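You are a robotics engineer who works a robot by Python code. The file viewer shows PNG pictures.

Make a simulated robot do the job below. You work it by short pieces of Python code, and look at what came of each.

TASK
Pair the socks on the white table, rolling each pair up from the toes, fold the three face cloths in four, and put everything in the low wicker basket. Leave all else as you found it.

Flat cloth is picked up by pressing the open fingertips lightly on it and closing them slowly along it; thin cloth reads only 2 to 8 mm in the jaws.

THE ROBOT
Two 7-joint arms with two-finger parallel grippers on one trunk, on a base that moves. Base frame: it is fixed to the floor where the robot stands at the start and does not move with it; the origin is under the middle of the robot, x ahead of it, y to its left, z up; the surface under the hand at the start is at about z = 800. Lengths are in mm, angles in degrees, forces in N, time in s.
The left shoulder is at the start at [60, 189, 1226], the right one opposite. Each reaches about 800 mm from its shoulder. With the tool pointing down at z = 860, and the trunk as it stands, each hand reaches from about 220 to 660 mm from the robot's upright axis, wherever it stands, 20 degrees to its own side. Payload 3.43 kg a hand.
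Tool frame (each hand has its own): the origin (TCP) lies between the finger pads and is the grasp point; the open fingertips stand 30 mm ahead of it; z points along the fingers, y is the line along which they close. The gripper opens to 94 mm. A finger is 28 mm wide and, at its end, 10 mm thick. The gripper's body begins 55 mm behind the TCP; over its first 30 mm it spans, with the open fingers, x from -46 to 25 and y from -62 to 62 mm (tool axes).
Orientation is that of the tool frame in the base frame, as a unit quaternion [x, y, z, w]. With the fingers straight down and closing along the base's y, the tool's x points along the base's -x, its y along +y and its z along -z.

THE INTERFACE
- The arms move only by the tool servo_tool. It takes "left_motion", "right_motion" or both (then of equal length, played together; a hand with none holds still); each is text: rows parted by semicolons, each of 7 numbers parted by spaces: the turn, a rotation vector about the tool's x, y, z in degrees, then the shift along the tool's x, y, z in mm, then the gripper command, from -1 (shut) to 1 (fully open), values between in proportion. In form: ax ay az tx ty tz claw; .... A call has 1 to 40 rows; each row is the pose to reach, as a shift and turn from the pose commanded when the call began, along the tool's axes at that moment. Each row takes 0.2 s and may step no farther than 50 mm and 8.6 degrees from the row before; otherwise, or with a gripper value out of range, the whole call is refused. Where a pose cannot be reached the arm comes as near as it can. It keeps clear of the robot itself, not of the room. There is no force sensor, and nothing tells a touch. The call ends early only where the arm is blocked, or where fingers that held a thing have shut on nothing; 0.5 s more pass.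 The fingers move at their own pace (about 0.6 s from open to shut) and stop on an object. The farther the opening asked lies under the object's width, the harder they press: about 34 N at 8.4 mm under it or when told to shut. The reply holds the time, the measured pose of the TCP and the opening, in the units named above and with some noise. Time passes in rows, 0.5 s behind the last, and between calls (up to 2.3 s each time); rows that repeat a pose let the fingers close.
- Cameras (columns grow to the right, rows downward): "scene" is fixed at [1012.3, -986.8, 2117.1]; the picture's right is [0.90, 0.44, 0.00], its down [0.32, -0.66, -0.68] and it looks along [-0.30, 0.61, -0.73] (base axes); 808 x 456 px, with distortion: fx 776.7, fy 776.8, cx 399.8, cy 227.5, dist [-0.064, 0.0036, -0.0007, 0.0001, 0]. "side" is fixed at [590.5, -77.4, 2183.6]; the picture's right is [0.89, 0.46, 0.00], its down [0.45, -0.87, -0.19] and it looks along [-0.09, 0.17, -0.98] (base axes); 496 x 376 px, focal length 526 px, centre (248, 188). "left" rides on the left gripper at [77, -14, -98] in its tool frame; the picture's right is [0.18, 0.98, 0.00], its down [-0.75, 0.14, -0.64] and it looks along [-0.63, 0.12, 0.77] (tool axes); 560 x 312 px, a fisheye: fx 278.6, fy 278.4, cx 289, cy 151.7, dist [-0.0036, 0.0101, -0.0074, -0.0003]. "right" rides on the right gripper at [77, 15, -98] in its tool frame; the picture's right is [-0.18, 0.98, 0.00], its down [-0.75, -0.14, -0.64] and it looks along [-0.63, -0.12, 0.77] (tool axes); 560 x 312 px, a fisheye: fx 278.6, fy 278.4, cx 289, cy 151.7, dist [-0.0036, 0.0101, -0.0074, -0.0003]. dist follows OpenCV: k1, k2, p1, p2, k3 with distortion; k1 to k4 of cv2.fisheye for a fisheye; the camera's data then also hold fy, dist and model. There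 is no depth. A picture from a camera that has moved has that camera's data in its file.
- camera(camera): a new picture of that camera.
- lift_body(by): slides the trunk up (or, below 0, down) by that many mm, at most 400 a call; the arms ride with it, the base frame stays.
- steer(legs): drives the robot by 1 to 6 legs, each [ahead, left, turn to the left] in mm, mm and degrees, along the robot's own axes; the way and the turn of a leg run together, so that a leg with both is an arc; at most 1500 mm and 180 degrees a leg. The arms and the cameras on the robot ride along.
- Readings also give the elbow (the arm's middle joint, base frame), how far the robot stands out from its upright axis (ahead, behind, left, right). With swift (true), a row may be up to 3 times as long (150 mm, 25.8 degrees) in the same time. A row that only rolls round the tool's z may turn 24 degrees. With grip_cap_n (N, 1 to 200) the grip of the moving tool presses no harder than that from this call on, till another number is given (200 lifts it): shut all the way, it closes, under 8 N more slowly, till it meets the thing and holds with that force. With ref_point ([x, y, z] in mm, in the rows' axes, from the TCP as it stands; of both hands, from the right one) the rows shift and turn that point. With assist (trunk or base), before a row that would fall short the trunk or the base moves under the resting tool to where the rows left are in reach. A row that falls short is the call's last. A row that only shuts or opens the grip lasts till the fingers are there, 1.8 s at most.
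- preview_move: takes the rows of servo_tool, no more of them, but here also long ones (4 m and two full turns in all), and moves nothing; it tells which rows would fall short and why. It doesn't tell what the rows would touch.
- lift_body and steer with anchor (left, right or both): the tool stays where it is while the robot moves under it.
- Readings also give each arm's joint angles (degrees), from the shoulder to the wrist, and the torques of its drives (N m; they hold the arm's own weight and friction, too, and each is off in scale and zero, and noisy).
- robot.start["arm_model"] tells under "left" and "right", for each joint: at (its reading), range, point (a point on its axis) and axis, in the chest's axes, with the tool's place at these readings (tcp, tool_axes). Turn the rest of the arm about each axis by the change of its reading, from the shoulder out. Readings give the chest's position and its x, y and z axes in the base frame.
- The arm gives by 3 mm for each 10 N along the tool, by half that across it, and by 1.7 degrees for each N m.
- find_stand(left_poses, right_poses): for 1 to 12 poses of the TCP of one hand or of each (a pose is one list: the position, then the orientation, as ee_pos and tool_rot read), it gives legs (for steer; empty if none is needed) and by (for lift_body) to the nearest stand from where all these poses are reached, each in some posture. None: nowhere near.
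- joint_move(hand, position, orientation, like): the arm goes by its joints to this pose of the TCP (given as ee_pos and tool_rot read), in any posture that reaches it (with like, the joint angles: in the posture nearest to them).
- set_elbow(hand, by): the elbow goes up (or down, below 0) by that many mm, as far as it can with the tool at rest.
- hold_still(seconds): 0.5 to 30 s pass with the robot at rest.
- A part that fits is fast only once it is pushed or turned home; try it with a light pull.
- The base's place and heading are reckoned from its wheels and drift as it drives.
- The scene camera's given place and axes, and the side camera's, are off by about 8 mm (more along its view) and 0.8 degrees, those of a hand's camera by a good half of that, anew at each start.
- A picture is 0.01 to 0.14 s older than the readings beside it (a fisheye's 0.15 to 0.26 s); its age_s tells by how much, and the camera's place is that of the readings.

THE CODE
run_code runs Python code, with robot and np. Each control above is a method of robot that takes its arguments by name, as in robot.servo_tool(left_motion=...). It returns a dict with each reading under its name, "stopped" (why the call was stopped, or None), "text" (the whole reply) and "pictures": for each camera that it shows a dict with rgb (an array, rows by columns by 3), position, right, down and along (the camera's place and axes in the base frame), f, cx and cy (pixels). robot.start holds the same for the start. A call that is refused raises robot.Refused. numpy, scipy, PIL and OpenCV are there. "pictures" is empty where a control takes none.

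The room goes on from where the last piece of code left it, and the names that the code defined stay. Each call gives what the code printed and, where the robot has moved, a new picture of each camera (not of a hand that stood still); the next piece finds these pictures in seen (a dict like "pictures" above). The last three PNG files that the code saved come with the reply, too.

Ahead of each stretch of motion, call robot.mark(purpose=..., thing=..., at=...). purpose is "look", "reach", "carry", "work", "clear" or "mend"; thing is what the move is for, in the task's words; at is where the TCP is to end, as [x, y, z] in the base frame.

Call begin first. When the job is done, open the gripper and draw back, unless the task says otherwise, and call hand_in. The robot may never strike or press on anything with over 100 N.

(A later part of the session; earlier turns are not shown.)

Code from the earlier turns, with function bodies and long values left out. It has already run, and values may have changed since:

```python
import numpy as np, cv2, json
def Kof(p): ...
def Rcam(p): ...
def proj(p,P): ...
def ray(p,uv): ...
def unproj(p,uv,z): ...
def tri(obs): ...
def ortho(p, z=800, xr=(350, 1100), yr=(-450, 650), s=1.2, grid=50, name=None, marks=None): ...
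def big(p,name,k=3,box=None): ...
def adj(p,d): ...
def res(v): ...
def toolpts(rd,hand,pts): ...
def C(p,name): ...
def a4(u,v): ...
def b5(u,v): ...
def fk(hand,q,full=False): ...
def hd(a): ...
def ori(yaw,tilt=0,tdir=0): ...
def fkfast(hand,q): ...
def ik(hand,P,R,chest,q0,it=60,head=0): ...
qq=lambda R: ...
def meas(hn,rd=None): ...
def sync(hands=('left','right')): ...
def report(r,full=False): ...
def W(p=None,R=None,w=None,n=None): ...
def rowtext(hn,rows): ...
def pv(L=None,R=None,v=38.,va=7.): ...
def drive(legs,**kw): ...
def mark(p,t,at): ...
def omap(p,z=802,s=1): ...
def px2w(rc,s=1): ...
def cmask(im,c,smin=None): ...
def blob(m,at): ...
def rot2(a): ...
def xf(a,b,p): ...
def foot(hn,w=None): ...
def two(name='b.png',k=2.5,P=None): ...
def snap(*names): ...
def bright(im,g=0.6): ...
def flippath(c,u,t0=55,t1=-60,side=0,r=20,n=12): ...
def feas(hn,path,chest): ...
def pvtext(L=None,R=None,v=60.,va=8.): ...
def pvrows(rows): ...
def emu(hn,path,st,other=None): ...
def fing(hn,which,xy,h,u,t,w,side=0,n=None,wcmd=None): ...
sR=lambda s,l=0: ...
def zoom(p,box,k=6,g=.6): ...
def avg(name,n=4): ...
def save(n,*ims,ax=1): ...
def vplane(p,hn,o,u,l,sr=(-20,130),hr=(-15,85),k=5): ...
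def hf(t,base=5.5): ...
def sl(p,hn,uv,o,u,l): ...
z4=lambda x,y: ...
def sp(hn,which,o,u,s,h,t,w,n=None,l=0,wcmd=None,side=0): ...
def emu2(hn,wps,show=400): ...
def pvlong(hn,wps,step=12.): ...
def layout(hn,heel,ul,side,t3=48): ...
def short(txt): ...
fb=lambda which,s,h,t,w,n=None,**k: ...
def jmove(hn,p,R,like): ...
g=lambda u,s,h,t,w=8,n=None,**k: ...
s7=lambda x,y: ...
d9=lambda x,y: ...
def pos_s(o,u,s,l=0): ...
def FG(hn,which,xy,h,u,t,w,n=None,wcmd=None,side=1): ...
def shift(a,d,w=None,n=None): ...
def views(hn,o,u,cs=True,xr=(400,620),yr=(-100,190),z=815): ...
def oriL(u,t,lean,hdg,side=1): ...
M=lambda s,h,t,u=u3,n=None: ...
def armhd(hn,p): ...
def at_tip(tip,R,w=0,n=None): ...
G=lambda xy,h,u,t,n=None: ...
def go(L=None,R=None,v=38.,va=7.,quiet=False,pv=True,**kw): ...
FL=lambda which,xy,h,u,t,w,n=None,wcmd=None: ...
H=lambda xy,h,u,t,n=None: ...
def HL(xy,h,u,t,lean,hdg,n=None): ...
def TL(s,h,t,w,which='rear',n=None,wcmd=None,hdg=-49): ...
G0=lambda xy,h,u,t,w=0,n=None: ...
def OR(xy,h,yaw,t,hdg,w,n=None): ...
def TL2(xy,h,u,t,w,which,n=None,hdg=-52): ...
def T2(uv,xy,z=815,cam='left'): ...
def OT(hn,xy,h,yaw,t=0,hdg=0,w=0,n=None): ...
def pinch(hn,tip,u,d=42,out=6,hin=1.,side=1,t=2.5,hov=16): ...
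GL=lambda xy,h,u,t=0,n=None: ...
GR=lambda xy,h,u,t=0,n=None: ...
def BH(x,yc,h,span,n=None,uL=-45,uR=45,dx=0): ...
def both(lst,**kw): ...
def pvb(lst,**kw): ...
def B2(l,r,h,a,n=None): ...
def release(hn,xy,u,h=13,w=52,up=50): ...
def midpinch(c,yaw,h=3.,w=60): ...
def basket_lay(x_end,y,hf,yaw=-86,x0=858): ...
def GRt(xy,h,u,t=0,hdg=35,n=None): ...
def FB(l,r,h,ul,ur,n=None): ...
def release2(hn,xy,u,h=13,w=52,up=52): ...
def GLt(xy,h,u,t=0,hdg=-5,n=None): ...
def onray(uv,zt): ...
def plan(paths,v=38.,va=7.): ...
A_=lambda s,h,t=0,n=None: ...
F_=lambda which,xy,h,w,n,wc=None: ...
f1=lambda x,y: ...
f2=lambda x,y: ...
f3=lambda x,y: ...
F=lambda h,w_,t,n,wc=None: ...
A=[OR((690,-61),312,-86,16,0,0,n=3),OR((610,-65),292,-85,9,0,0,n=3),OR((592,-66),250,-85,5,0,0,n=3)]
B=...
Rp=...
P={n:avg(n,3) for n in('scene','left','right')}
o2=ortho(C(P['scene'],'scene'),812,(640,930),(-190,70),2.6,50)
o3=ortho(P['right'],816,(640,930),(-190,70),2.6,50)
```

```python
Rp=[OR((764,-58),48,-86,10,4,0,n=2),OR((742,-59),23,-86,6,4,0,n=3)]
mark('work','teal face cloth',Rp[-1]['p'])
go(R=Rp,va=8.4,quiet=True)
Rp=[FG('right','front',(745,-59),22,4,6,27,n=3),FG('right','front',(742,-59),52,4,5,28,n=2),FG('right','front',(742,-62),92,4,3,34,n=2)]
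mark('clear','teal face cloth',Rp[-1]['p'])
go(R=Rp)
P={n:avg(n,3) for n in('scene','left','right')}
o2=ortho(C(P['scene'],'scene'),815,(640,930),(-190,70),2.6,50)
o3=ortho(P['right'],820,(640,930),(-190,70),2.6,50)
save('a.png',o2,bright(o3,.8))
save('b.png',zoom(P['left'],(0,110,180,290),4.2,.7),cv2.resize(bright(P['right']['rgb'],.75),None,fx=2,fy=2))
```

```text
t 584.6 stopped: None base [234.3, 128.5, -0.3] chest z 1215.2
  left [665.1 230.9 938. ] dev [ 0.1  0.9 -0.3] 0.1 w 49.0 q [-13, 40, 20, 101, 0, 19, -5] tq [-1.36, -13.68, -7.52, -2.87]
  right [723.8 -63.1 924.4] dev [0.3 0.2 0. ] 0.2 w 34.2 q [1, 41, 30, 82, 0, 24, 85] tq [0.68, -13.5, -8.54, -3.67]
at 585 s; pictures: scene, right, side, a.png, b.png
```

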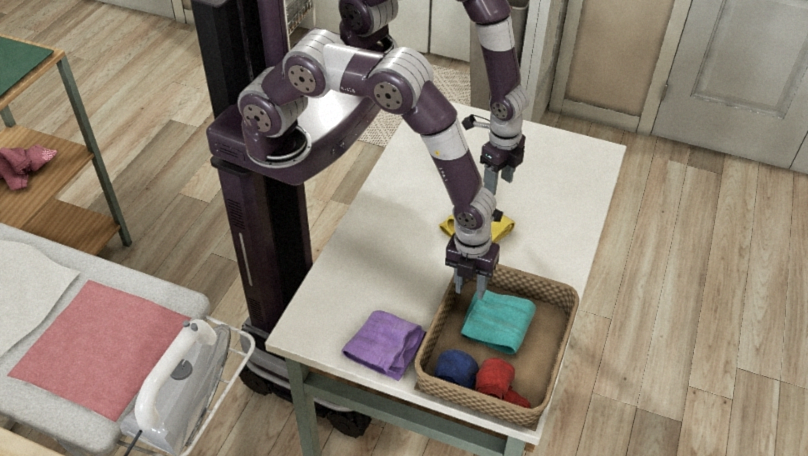

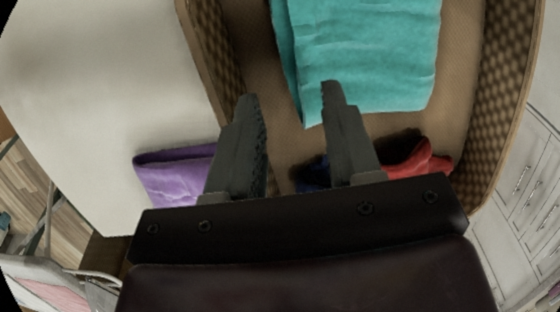

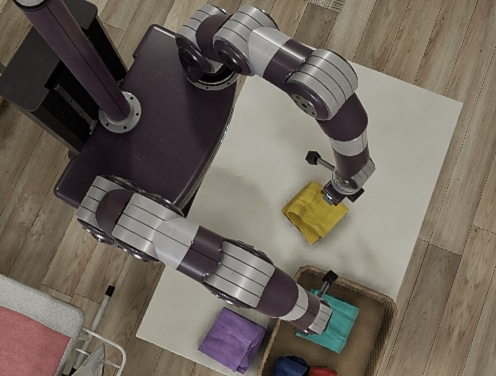

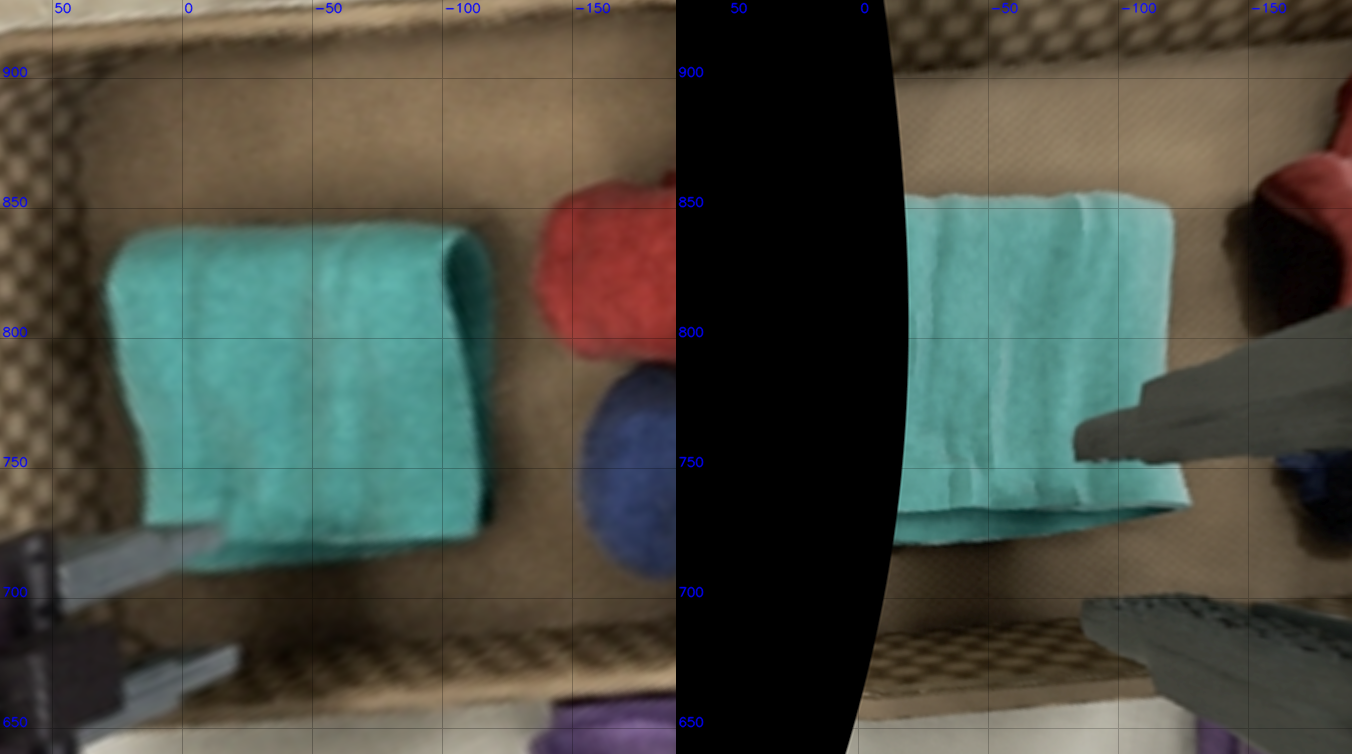

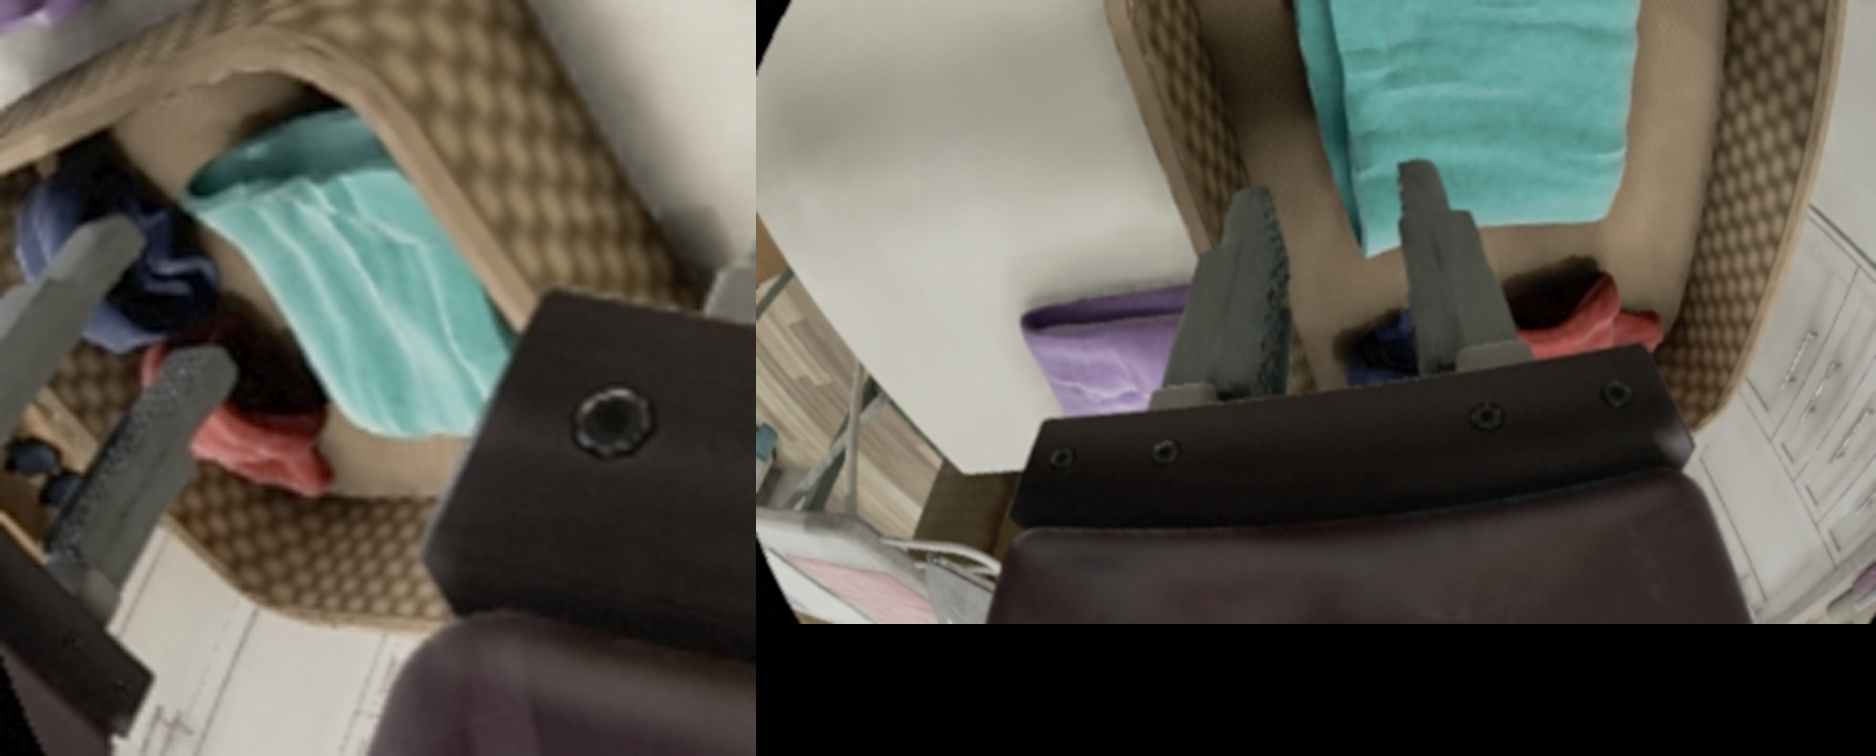

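```python
ui=177
Fp=lambda xy,h,w_,t,n,wc=None: fing('right','front',xy,h,ui,t,w_,side=0,n=n,wcmd=wc)
Rp=[OR((665,-140),92,-90,1,4,20,n=3),Fp((622,-196),60,14,2,3),Fp((620,-201),24,14,2,2),Fp((620,-201),11,14,2,2),Fp((574,-199),11,14,2,3),Fp((574,-199),26,26,4,2),Fp((579,-199),30,50,9,2)]
print(pvtext(R=Rp))
mark('reach','purple face cloth',Rp[-1]['p'])
go(R=Rp)
P={n:avg(n,3) for n in('scene','right')}
o2=ortho(C(P['scene'],'scene'),810,(450,720),(-320,-80),2.6,50)
im=cv2.resize(bright(P['right']['rgb'],.8),None,fx=2,fy=2)
for q in proj(P['right'],[[581,-199,814],[581.7,-185,814],[580.3,-213,814],[629,-201.5,805],[629.7,-187.5,805],[628.3,-215.5,805]]): cv2.circle(im,(int(q[0]*2),int(q[1]*2)),3,(255,0,0),-1)
save('a.png',o2,im)
save('b.png',bright(ortho(P['right'],812,(470,680),(-290,-110),3.5,20),.8))
```

```text
(17 rows) every row is in reach
t 588.5 stopped: None base [234.3, 128.5, -0.3] chest z 1215.4
  left [665.  230.5 938.3] dev [0.  0.5 0. ] 0.1 w 49.0 q [-13, 40, 20, 101, 0, 19, -5] tq [-1.69, -13.83, -7.19, -2.33]
  right [ 608.6 -201.   859. ] dev [ 0.3 -0.5 -0. ] 0.1 w 49.6 q [22, 45, 36, 84, -8, 23, 78] tq [0.56, -13.75, -6.7, -1.81]
at 588 s; pictures: scene, right, side, a.png, b.png
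```

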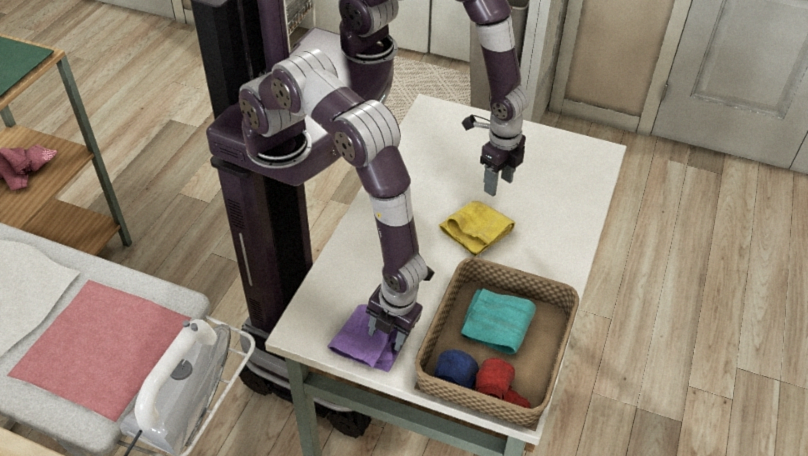

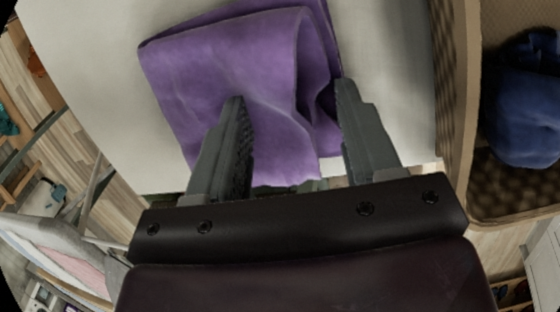

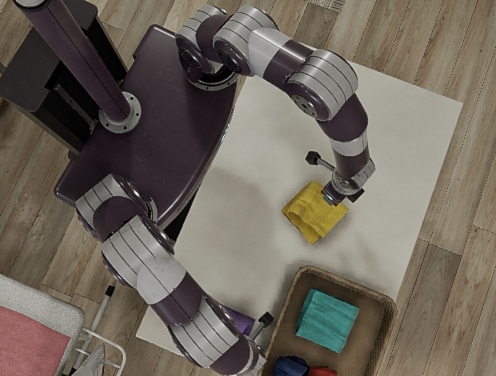

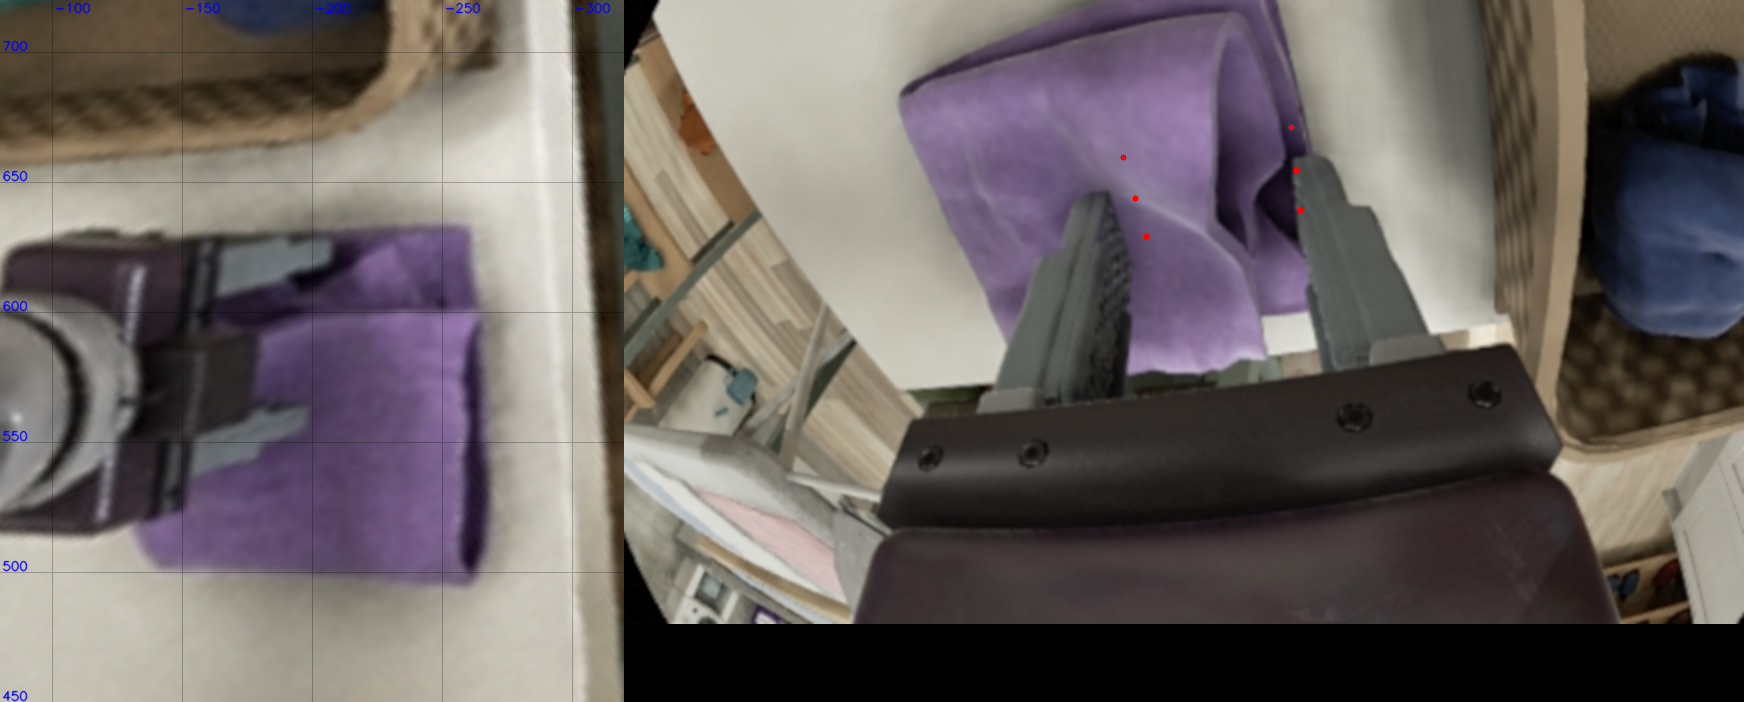

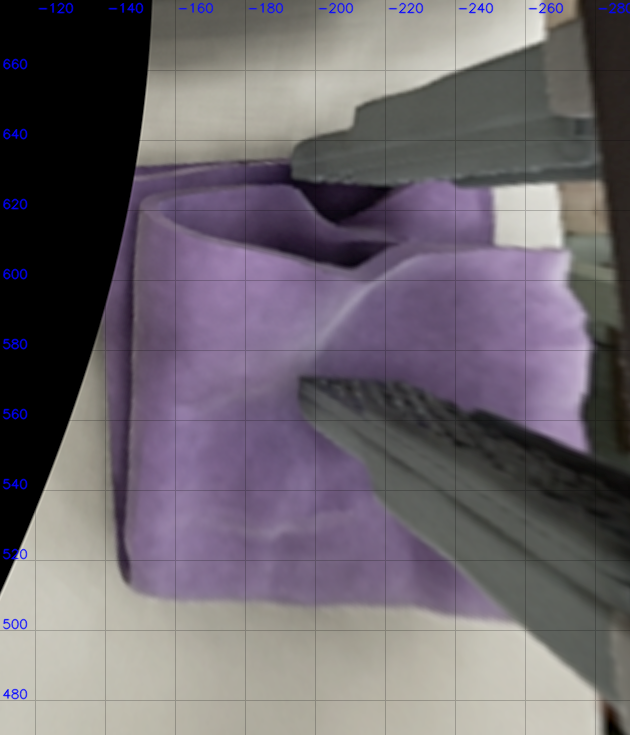

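```python
ui=179; f=(590,-201)
Rp=[Fp(f,20,53,12,2),Fp(f,11,53,12.5,2),Fp(f,10.5,42,13,2),Fp(f,10.5,30,14,3),Fp(f,11,16,14,3),Fp(f,11.5,10,14,2,0),Fp(f,11.5,10,14,2,0)]
print(pvtext(R=Rp))
mark('reach','purple face cloth',Rp[-1]['p'])
go(R=Rp,grip_cap_n=14)
P={n:avg(n,2) for n in('scene','right')}
save('a.png',zoom(P['scene'],(320,290,430,390),7,.7),zoom(P['right'],(170,0,380,170),4.5,.6))
```

```text
(16 rows) every row is in reach
t 592.0 stopped: None base [234.3, 128.5, -0.3] chest z 1215.4
  left [665.2 230.8 938.2] dev [ 0.2  0.8 -0.1] 0.1 w 49.0 q [-13, 40, 20, 101, 0, 19, -5] tq [-1.63, -14.0, -7.16, -2.47]
  right [ 603.4 -201.3  844.4] dev [ 1.3 -0.1  1.7] 0.2 w 16.2 q [22, 50, 35, 80, -10, 28, 79] tq [0.18, -12.04, -6.18, -1.82]
at 592 s; pictures: scene, right, side, a.png
```

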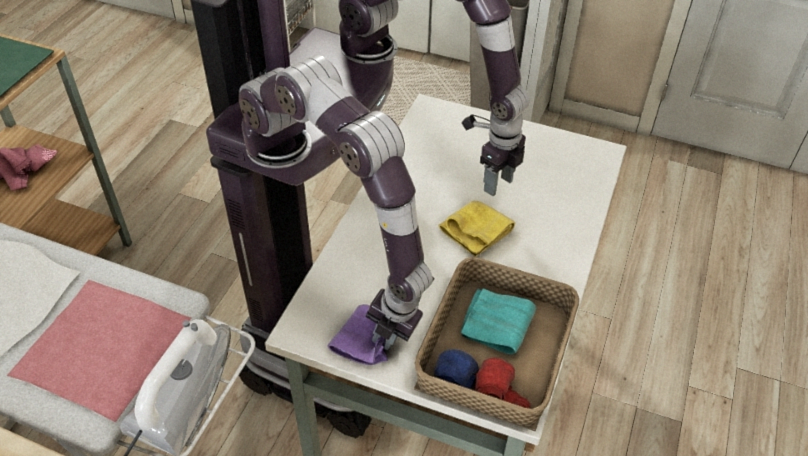

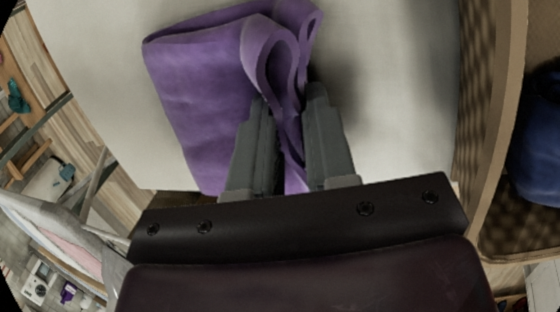

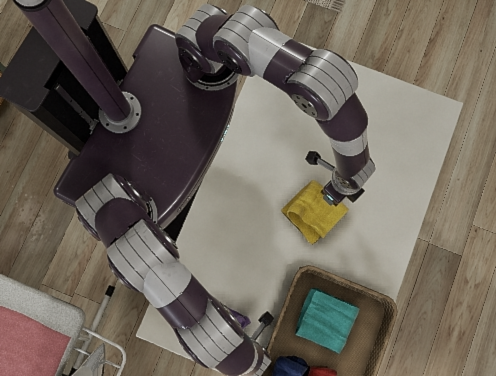

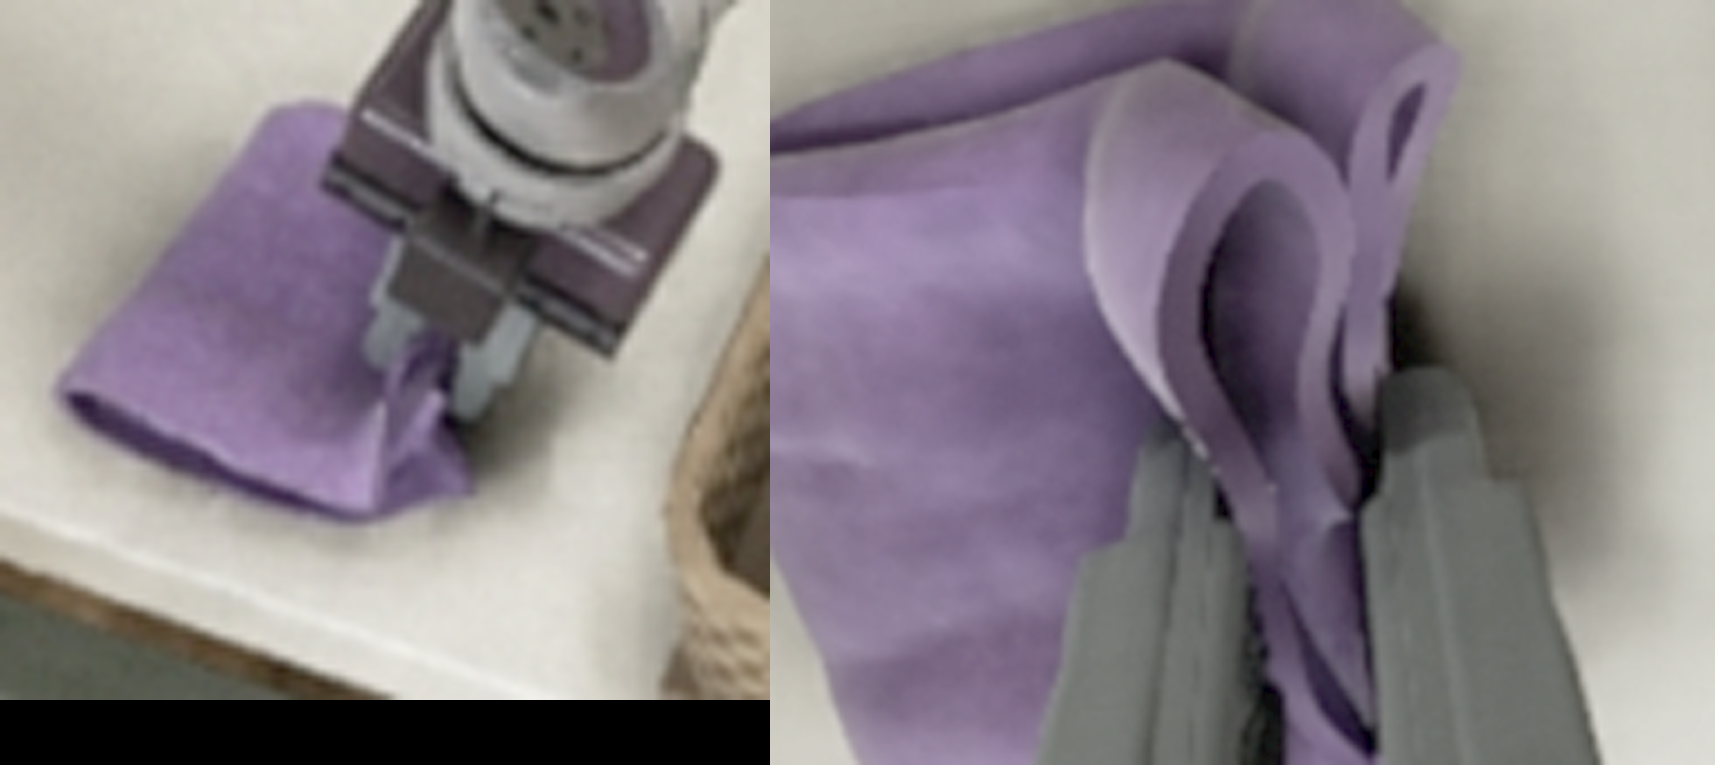

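```python
Rp=[OR((598,-200),40,-91,10,179,0,n=2),OR((600,-192),115,-90,2,179,0,n=3),OR((650,-150),180,-89,6,-8,0,n=3),OR((745,-90),182,-88,15,-2,0,n=3),OR((832,-57),150,-87,22,2,0,n=4)]
print(pvtext(R=Rp,va=8.4))
mark('carry','purple face cloth',Rp[-1]['p'])
go(R=Rp,va=8.4)
P={n:avg(n,1) for n in('scene','right','left')}
save('a.png',zoom(P['scene'],(450,240,590,380),5.5,.7),zoom(P['left'],(0,120,190,312),4,.7))
```

```text
(15 rows) every row is in reach
t 596.0 stopped: None base [234.3, 128.5, -0.3] chest z 1215.4
  left [665.5 230.9 938. ] dev [ 0.5  0.9 -0.3] 0.1 w 49.0 q [-13, 40, 20, 101, 0, 19, -5] tq [-1.71, -14.04, -7.6, -2.06]
  right [821.5 -57.6 981.1] dev [ 0.7 -0.2 -0. ] 0.3 w 11.9 q [0, 39, 28, 76, 3, 15, 84] tq [0.49, -15.51, -9.23, -4.15]
at 596 s; pictures: scene, right, side, a.png
```

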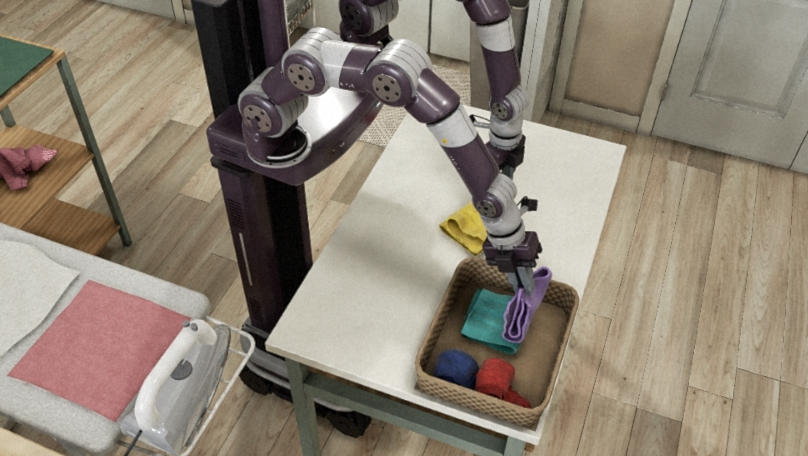

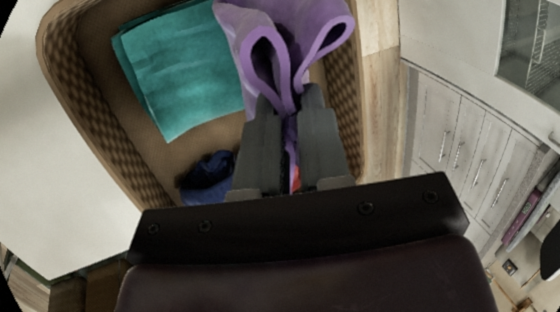

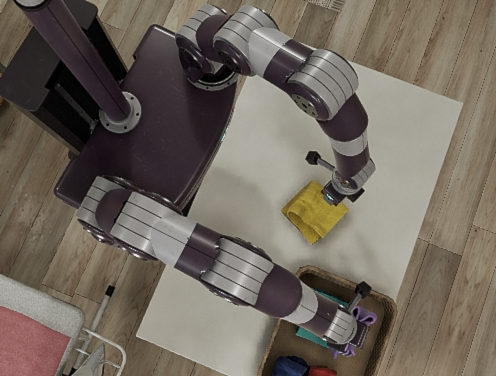

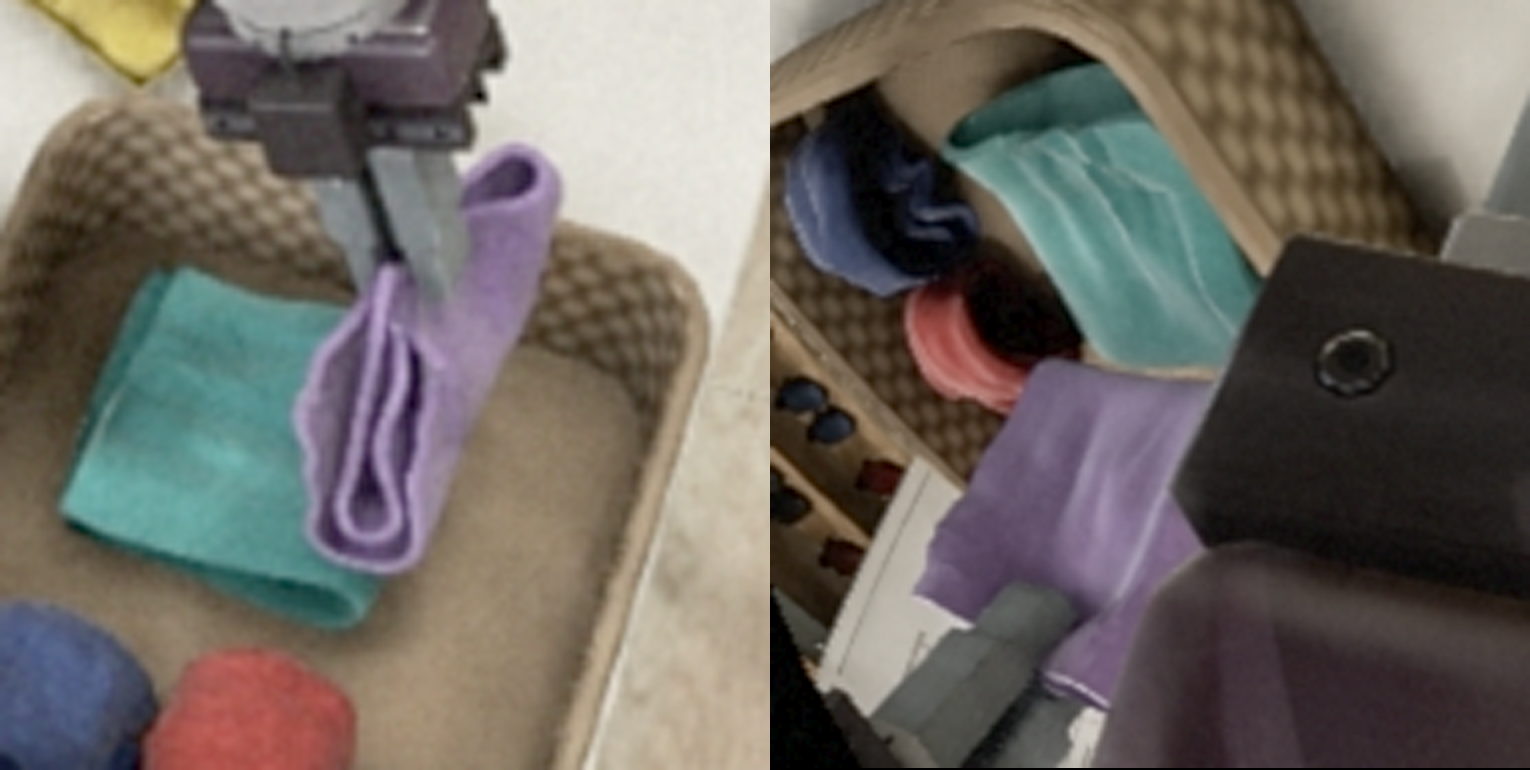

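```python
P={n:avg(n,2) for n in('scene','left','right')}
sc=C(P['scene'],'scene')
print(tri([(sc,(515.5,342.7)),(P['left'],(70,210.5))]))
for z in (860,870,880): print(unproj(sc,(515.5,342.7),z).round())
print('teal loop',unproj(sc,(450+350/5.5,240+625/5.5),808).round(), unproj(sc,(450+345/5.5,240+585/5.5),833).round())
save('a.png',zoom(P['scene'],(450,240,590,380),5.5,.7),zoom(P['left'],(0,120,190,312),4,.7))
```

```text
(array([ 828. , -116.8,  847.3]), [12.4, 12.4])
[[ 840. -118.  860.]]
[[ 842. -125.  870.]]
[[ 843. -132.  880.]]
teal loop [[ 839. -109.  808.]] [[ 835. -110.  833.]]
at 598 s; pictures: a.png
```

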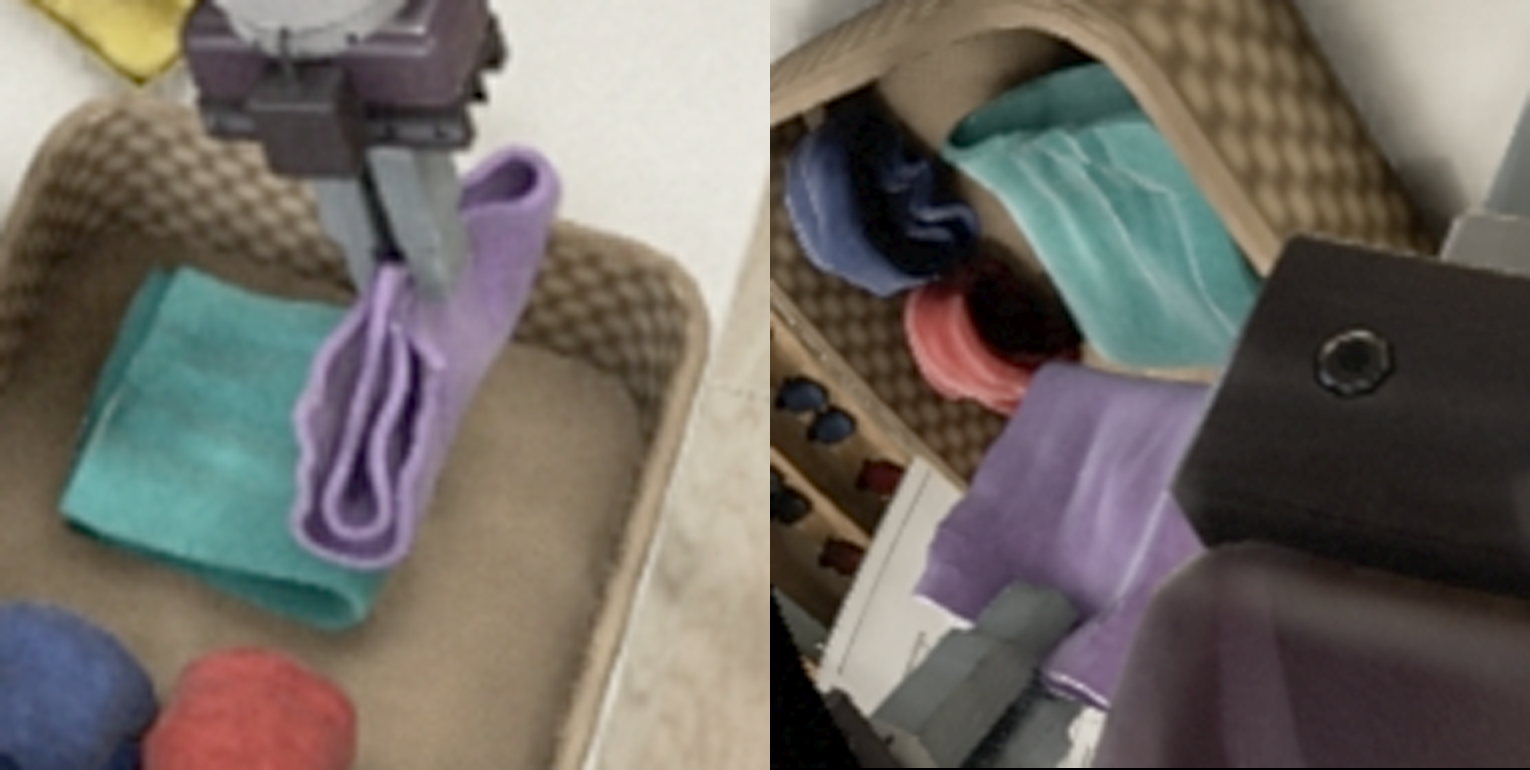

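```python
Rp=[OR((842,-55),122,-87,23,2,0,n=2),OR((828,-55),104,-87,24,2,0,n=2),OR((802,-55),80,-87,24,2,0,n=2),OR((782,-56),56,-87,24,2,0,n=2),OR((772,-56),35,-87,23,2,0,n=2)]
print(pvtext(R=Rp,va=8.4))
mark('carry','purple face cloth',Rp[-1]['p'])
go(R=Rp,va=8.4)
P={n:avg(n,2) for n in('scene','right','left')}
save('a.png',zoom(P['scene'],(440,260,570,380),6,.7),zoom(P['left'],(0,120,160,280),4.5,.7))
```

```text
(10 rows) every row is in reach
t 599.9 stopped: None base [234.3, 128.5, -0.3] chest z 1215.5
  left [665.2 231.  938.1] dev [ 0.2  1.  -0.2] 0.1 w 49.0 q [-13, 40, 20, 101, 0, 19, -5] tq [-1.32, -13.88, -7.25, -2.43]
  right [761.1 -57.4 867.5] dev [ 0.8 -1.   1.6] 0.3 w 12.2 q [0, 34, 66, 55, 22, 2, 64] tq [0.24, -10.67, -5.57, -1.88]
at 600 s; pictures: scene, right, side, a.png
```

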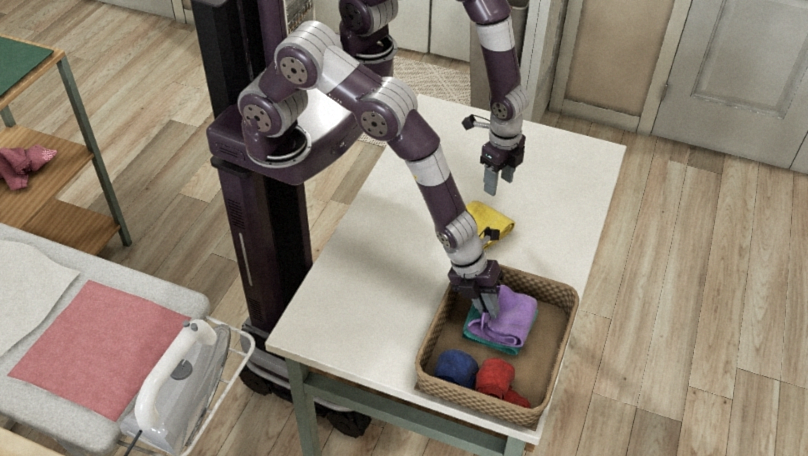

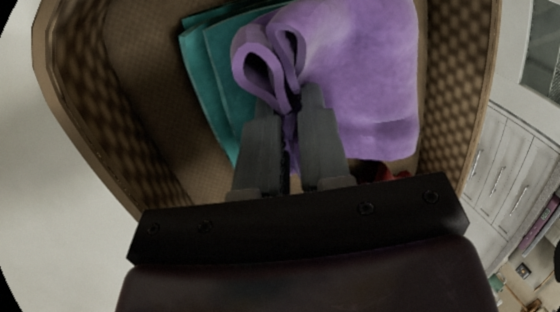

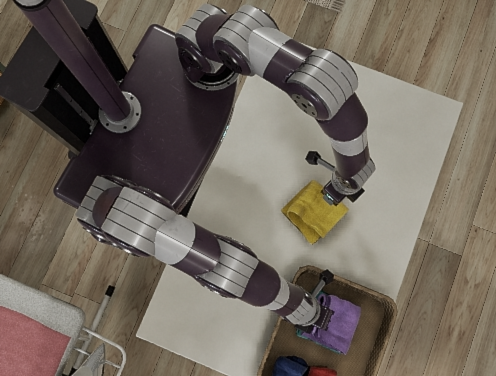

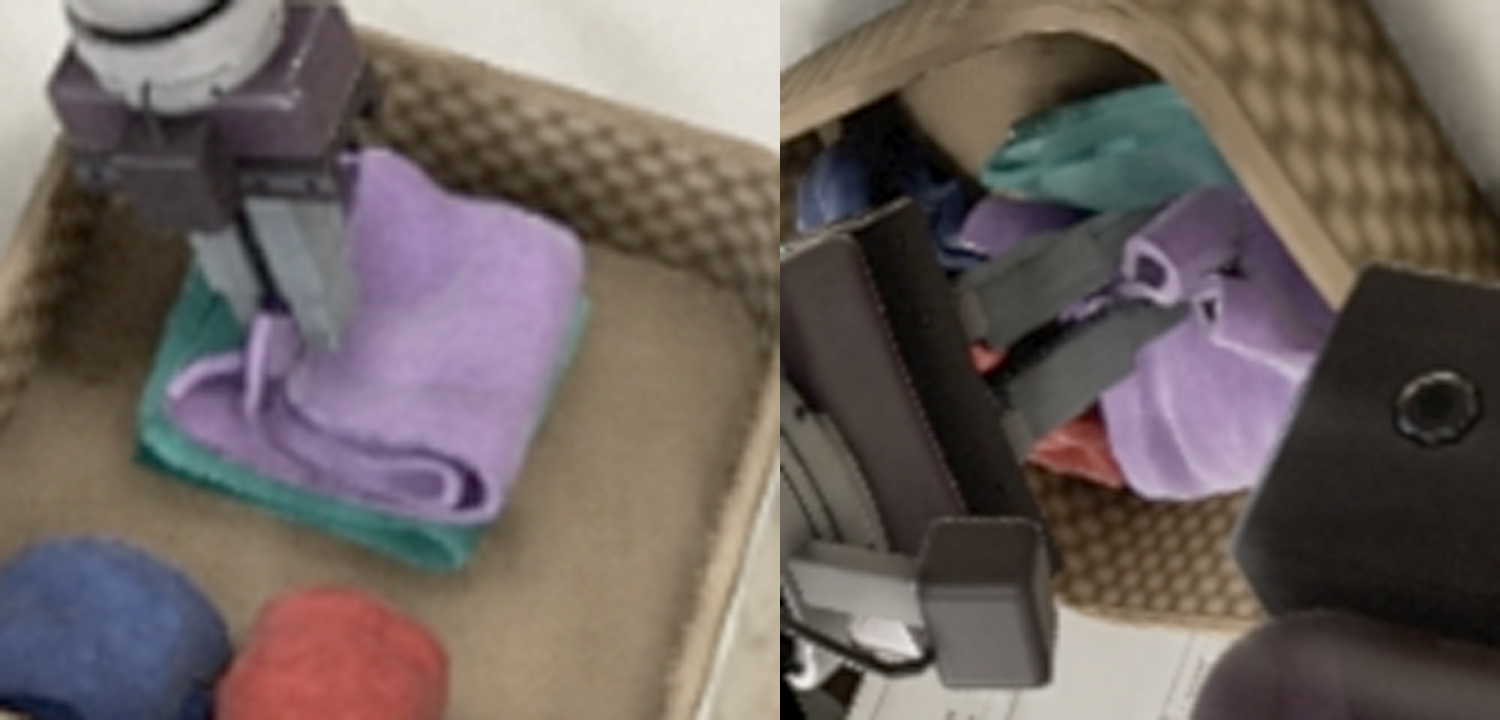

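```python
Rp=[FG('right','front',(777,-56),42,2,18,42,n=3),FG('right','front',(766,-56),72,2,12,44,n=2),FG('right','front',(756,-54),104,2,6,44,n=2)]
print(pvtext(R=Rp,va=8.4))
mark('clear','purple face cloth',Rp[-1]['p'])
go(R=Rp,va=8.4)
P={n:avg(n,3) for n in('scene','right','left')}
save('a.png',zoom(P['scene'],(440,260,570,380),6,.7),zoom(P['left'],(0,120,160,280),4.5,.7))
save('b.png',cv2.resize(bright(P['right']['rgb'],.8),None,fx=2.5,fy=2.5))
```

```text
(7 rows) every row is in reach
t 601.8 stopped: None base [234.3, 128.5, -0.3] chest z 1218.3
  left [665.3 231.  938.1] dev [ 0.3  1.  -0.2] 0.1 w 49.0 q [-13, 39, 22, 99, 0, 20, -5] tq [-1.41, -14.49, -7.63, -1.97]
  right [731.3 -54.7 934.9] dev [0.3 0.2 0.1] 0.3 w 42.3 q [-1, 41, 27, 86, 0, 20, 88] tq [0.03, -13.24, -8.23, -3.52]
at 602 s; pictures: scene, right, side, a.png, b.png
```

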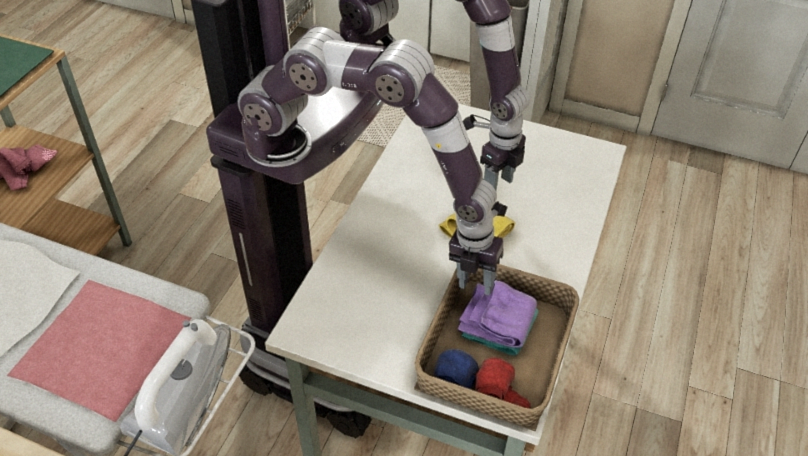

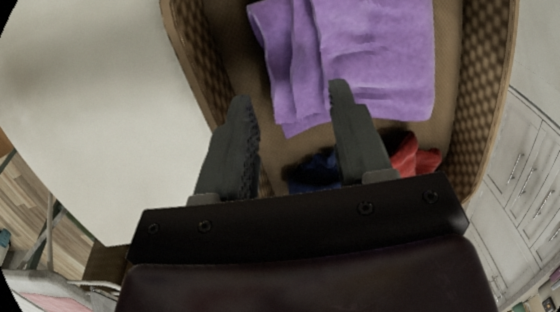

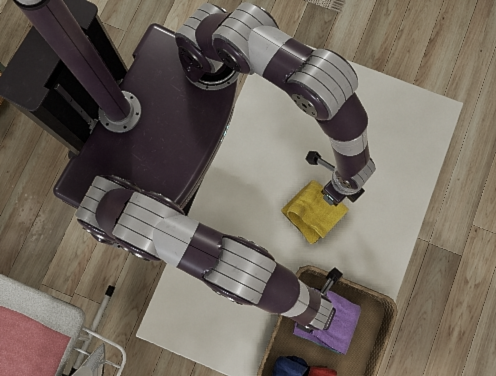

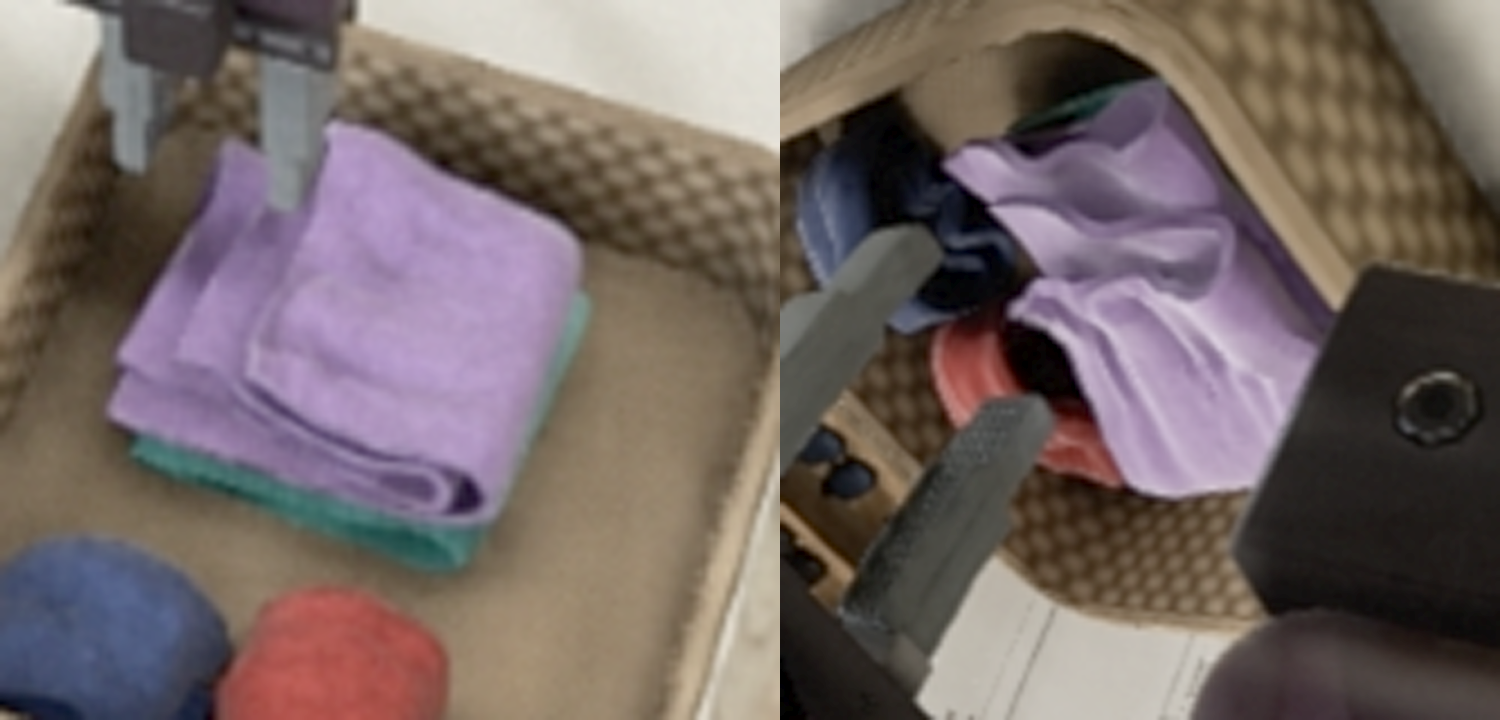

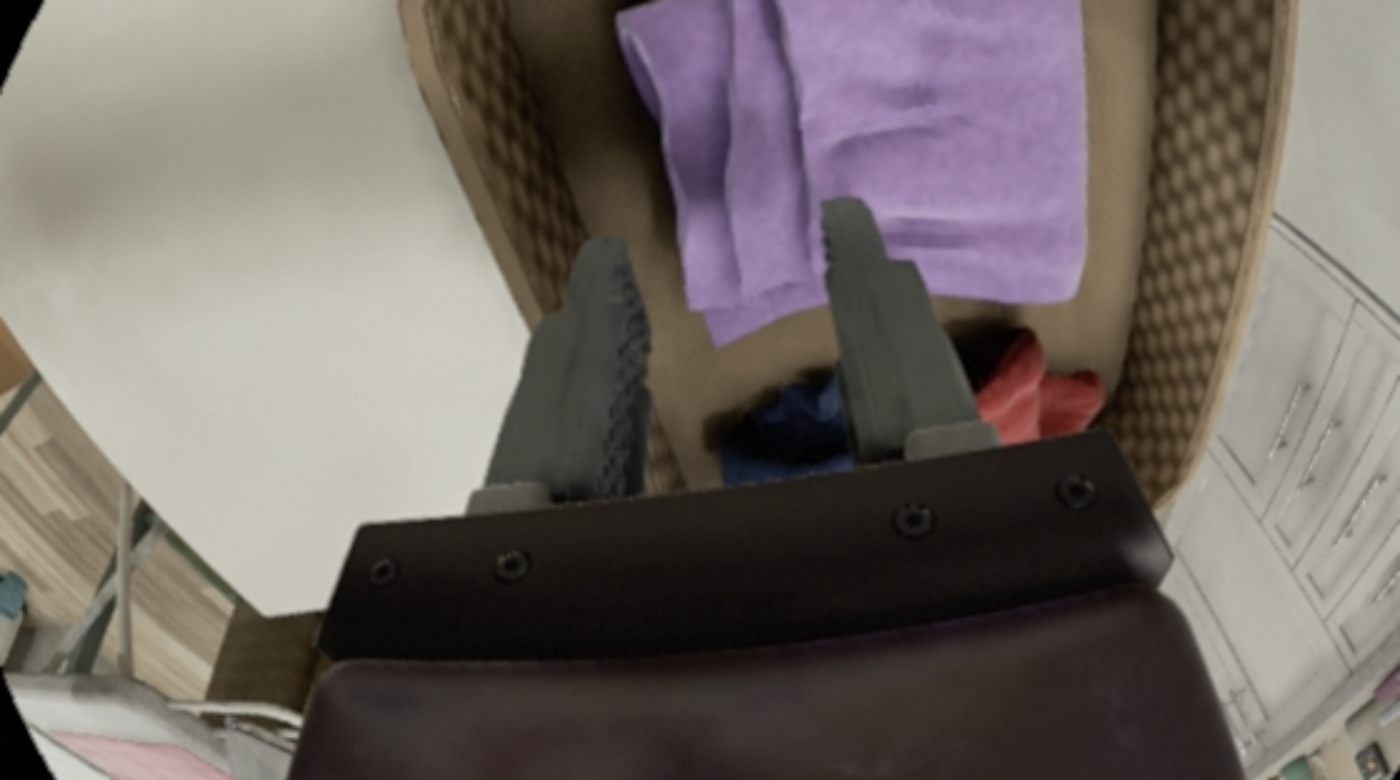

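```python
P={n:avg(n,4) for n in('scene','right','left','side')}
sc=C(P['scene'],'scene')
for a,b in [((458,328.8),(288.8,138)),((459.7,319.5),(276,123.2)),((470.2,320),(296.8,121.2))]:
    print(tri([(sc,a),(P['right'],b)]), unproj(sc,a,830).round(), unproj(P['right'],b,834).round())
print(unproj(sc,(481.2,322.5),835).round(),unproj(sc,(481.2,322.5),845).round())
o2=ortho(sc,835,(680,880),(-150,50),3.4,20)
o3=ortho(P['right'],839,(680,880),(-150,50),3.4,20)
o4=ortho(P['left'],835,(680,880),(-150,50),3.4,20)
save('a.png',o2,bright(o3,.9),o4)
```

```text
(array([ 726.5, -123.1,  838.6]), [4.9, 4.9]) [[ 720. -118.  830.]] [[ 731. -125.  834.]]
(array([ 719.8, -102.9,  842. ]), [3.5, 3.5]) [[713. -95. 830.]] [[ 723. -107.  834.]]
(array([738.7, -99.5, 849.1]), [1.4, 1.4]) [[733. -86. 830.]] [[ 741. -109.  834.]]
[[757. -86. 835.]] [[759. -93. 845.]]
at 602 s; pictures: none, as the robot has not moved
```

View a.png

```text
The path a.png is not an absolute path, it should start with `/`. Maybe you meant /a.png?
```

```python
o2=ortho(sc,845,(680,880),(-150,50),3.2,20)
o3=ortho(P['right'],849,(680,880),(-150,50),3.2,20)
o4=ortho(P['left'],845,(680,880),(-150,50),3.2,20)
save('d.png',o2,bright(o3,.9),o4)
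import os; print(os.getcwd())
```

```text
/workdir/runs/start0
at 602 s; pictures: d.png
```

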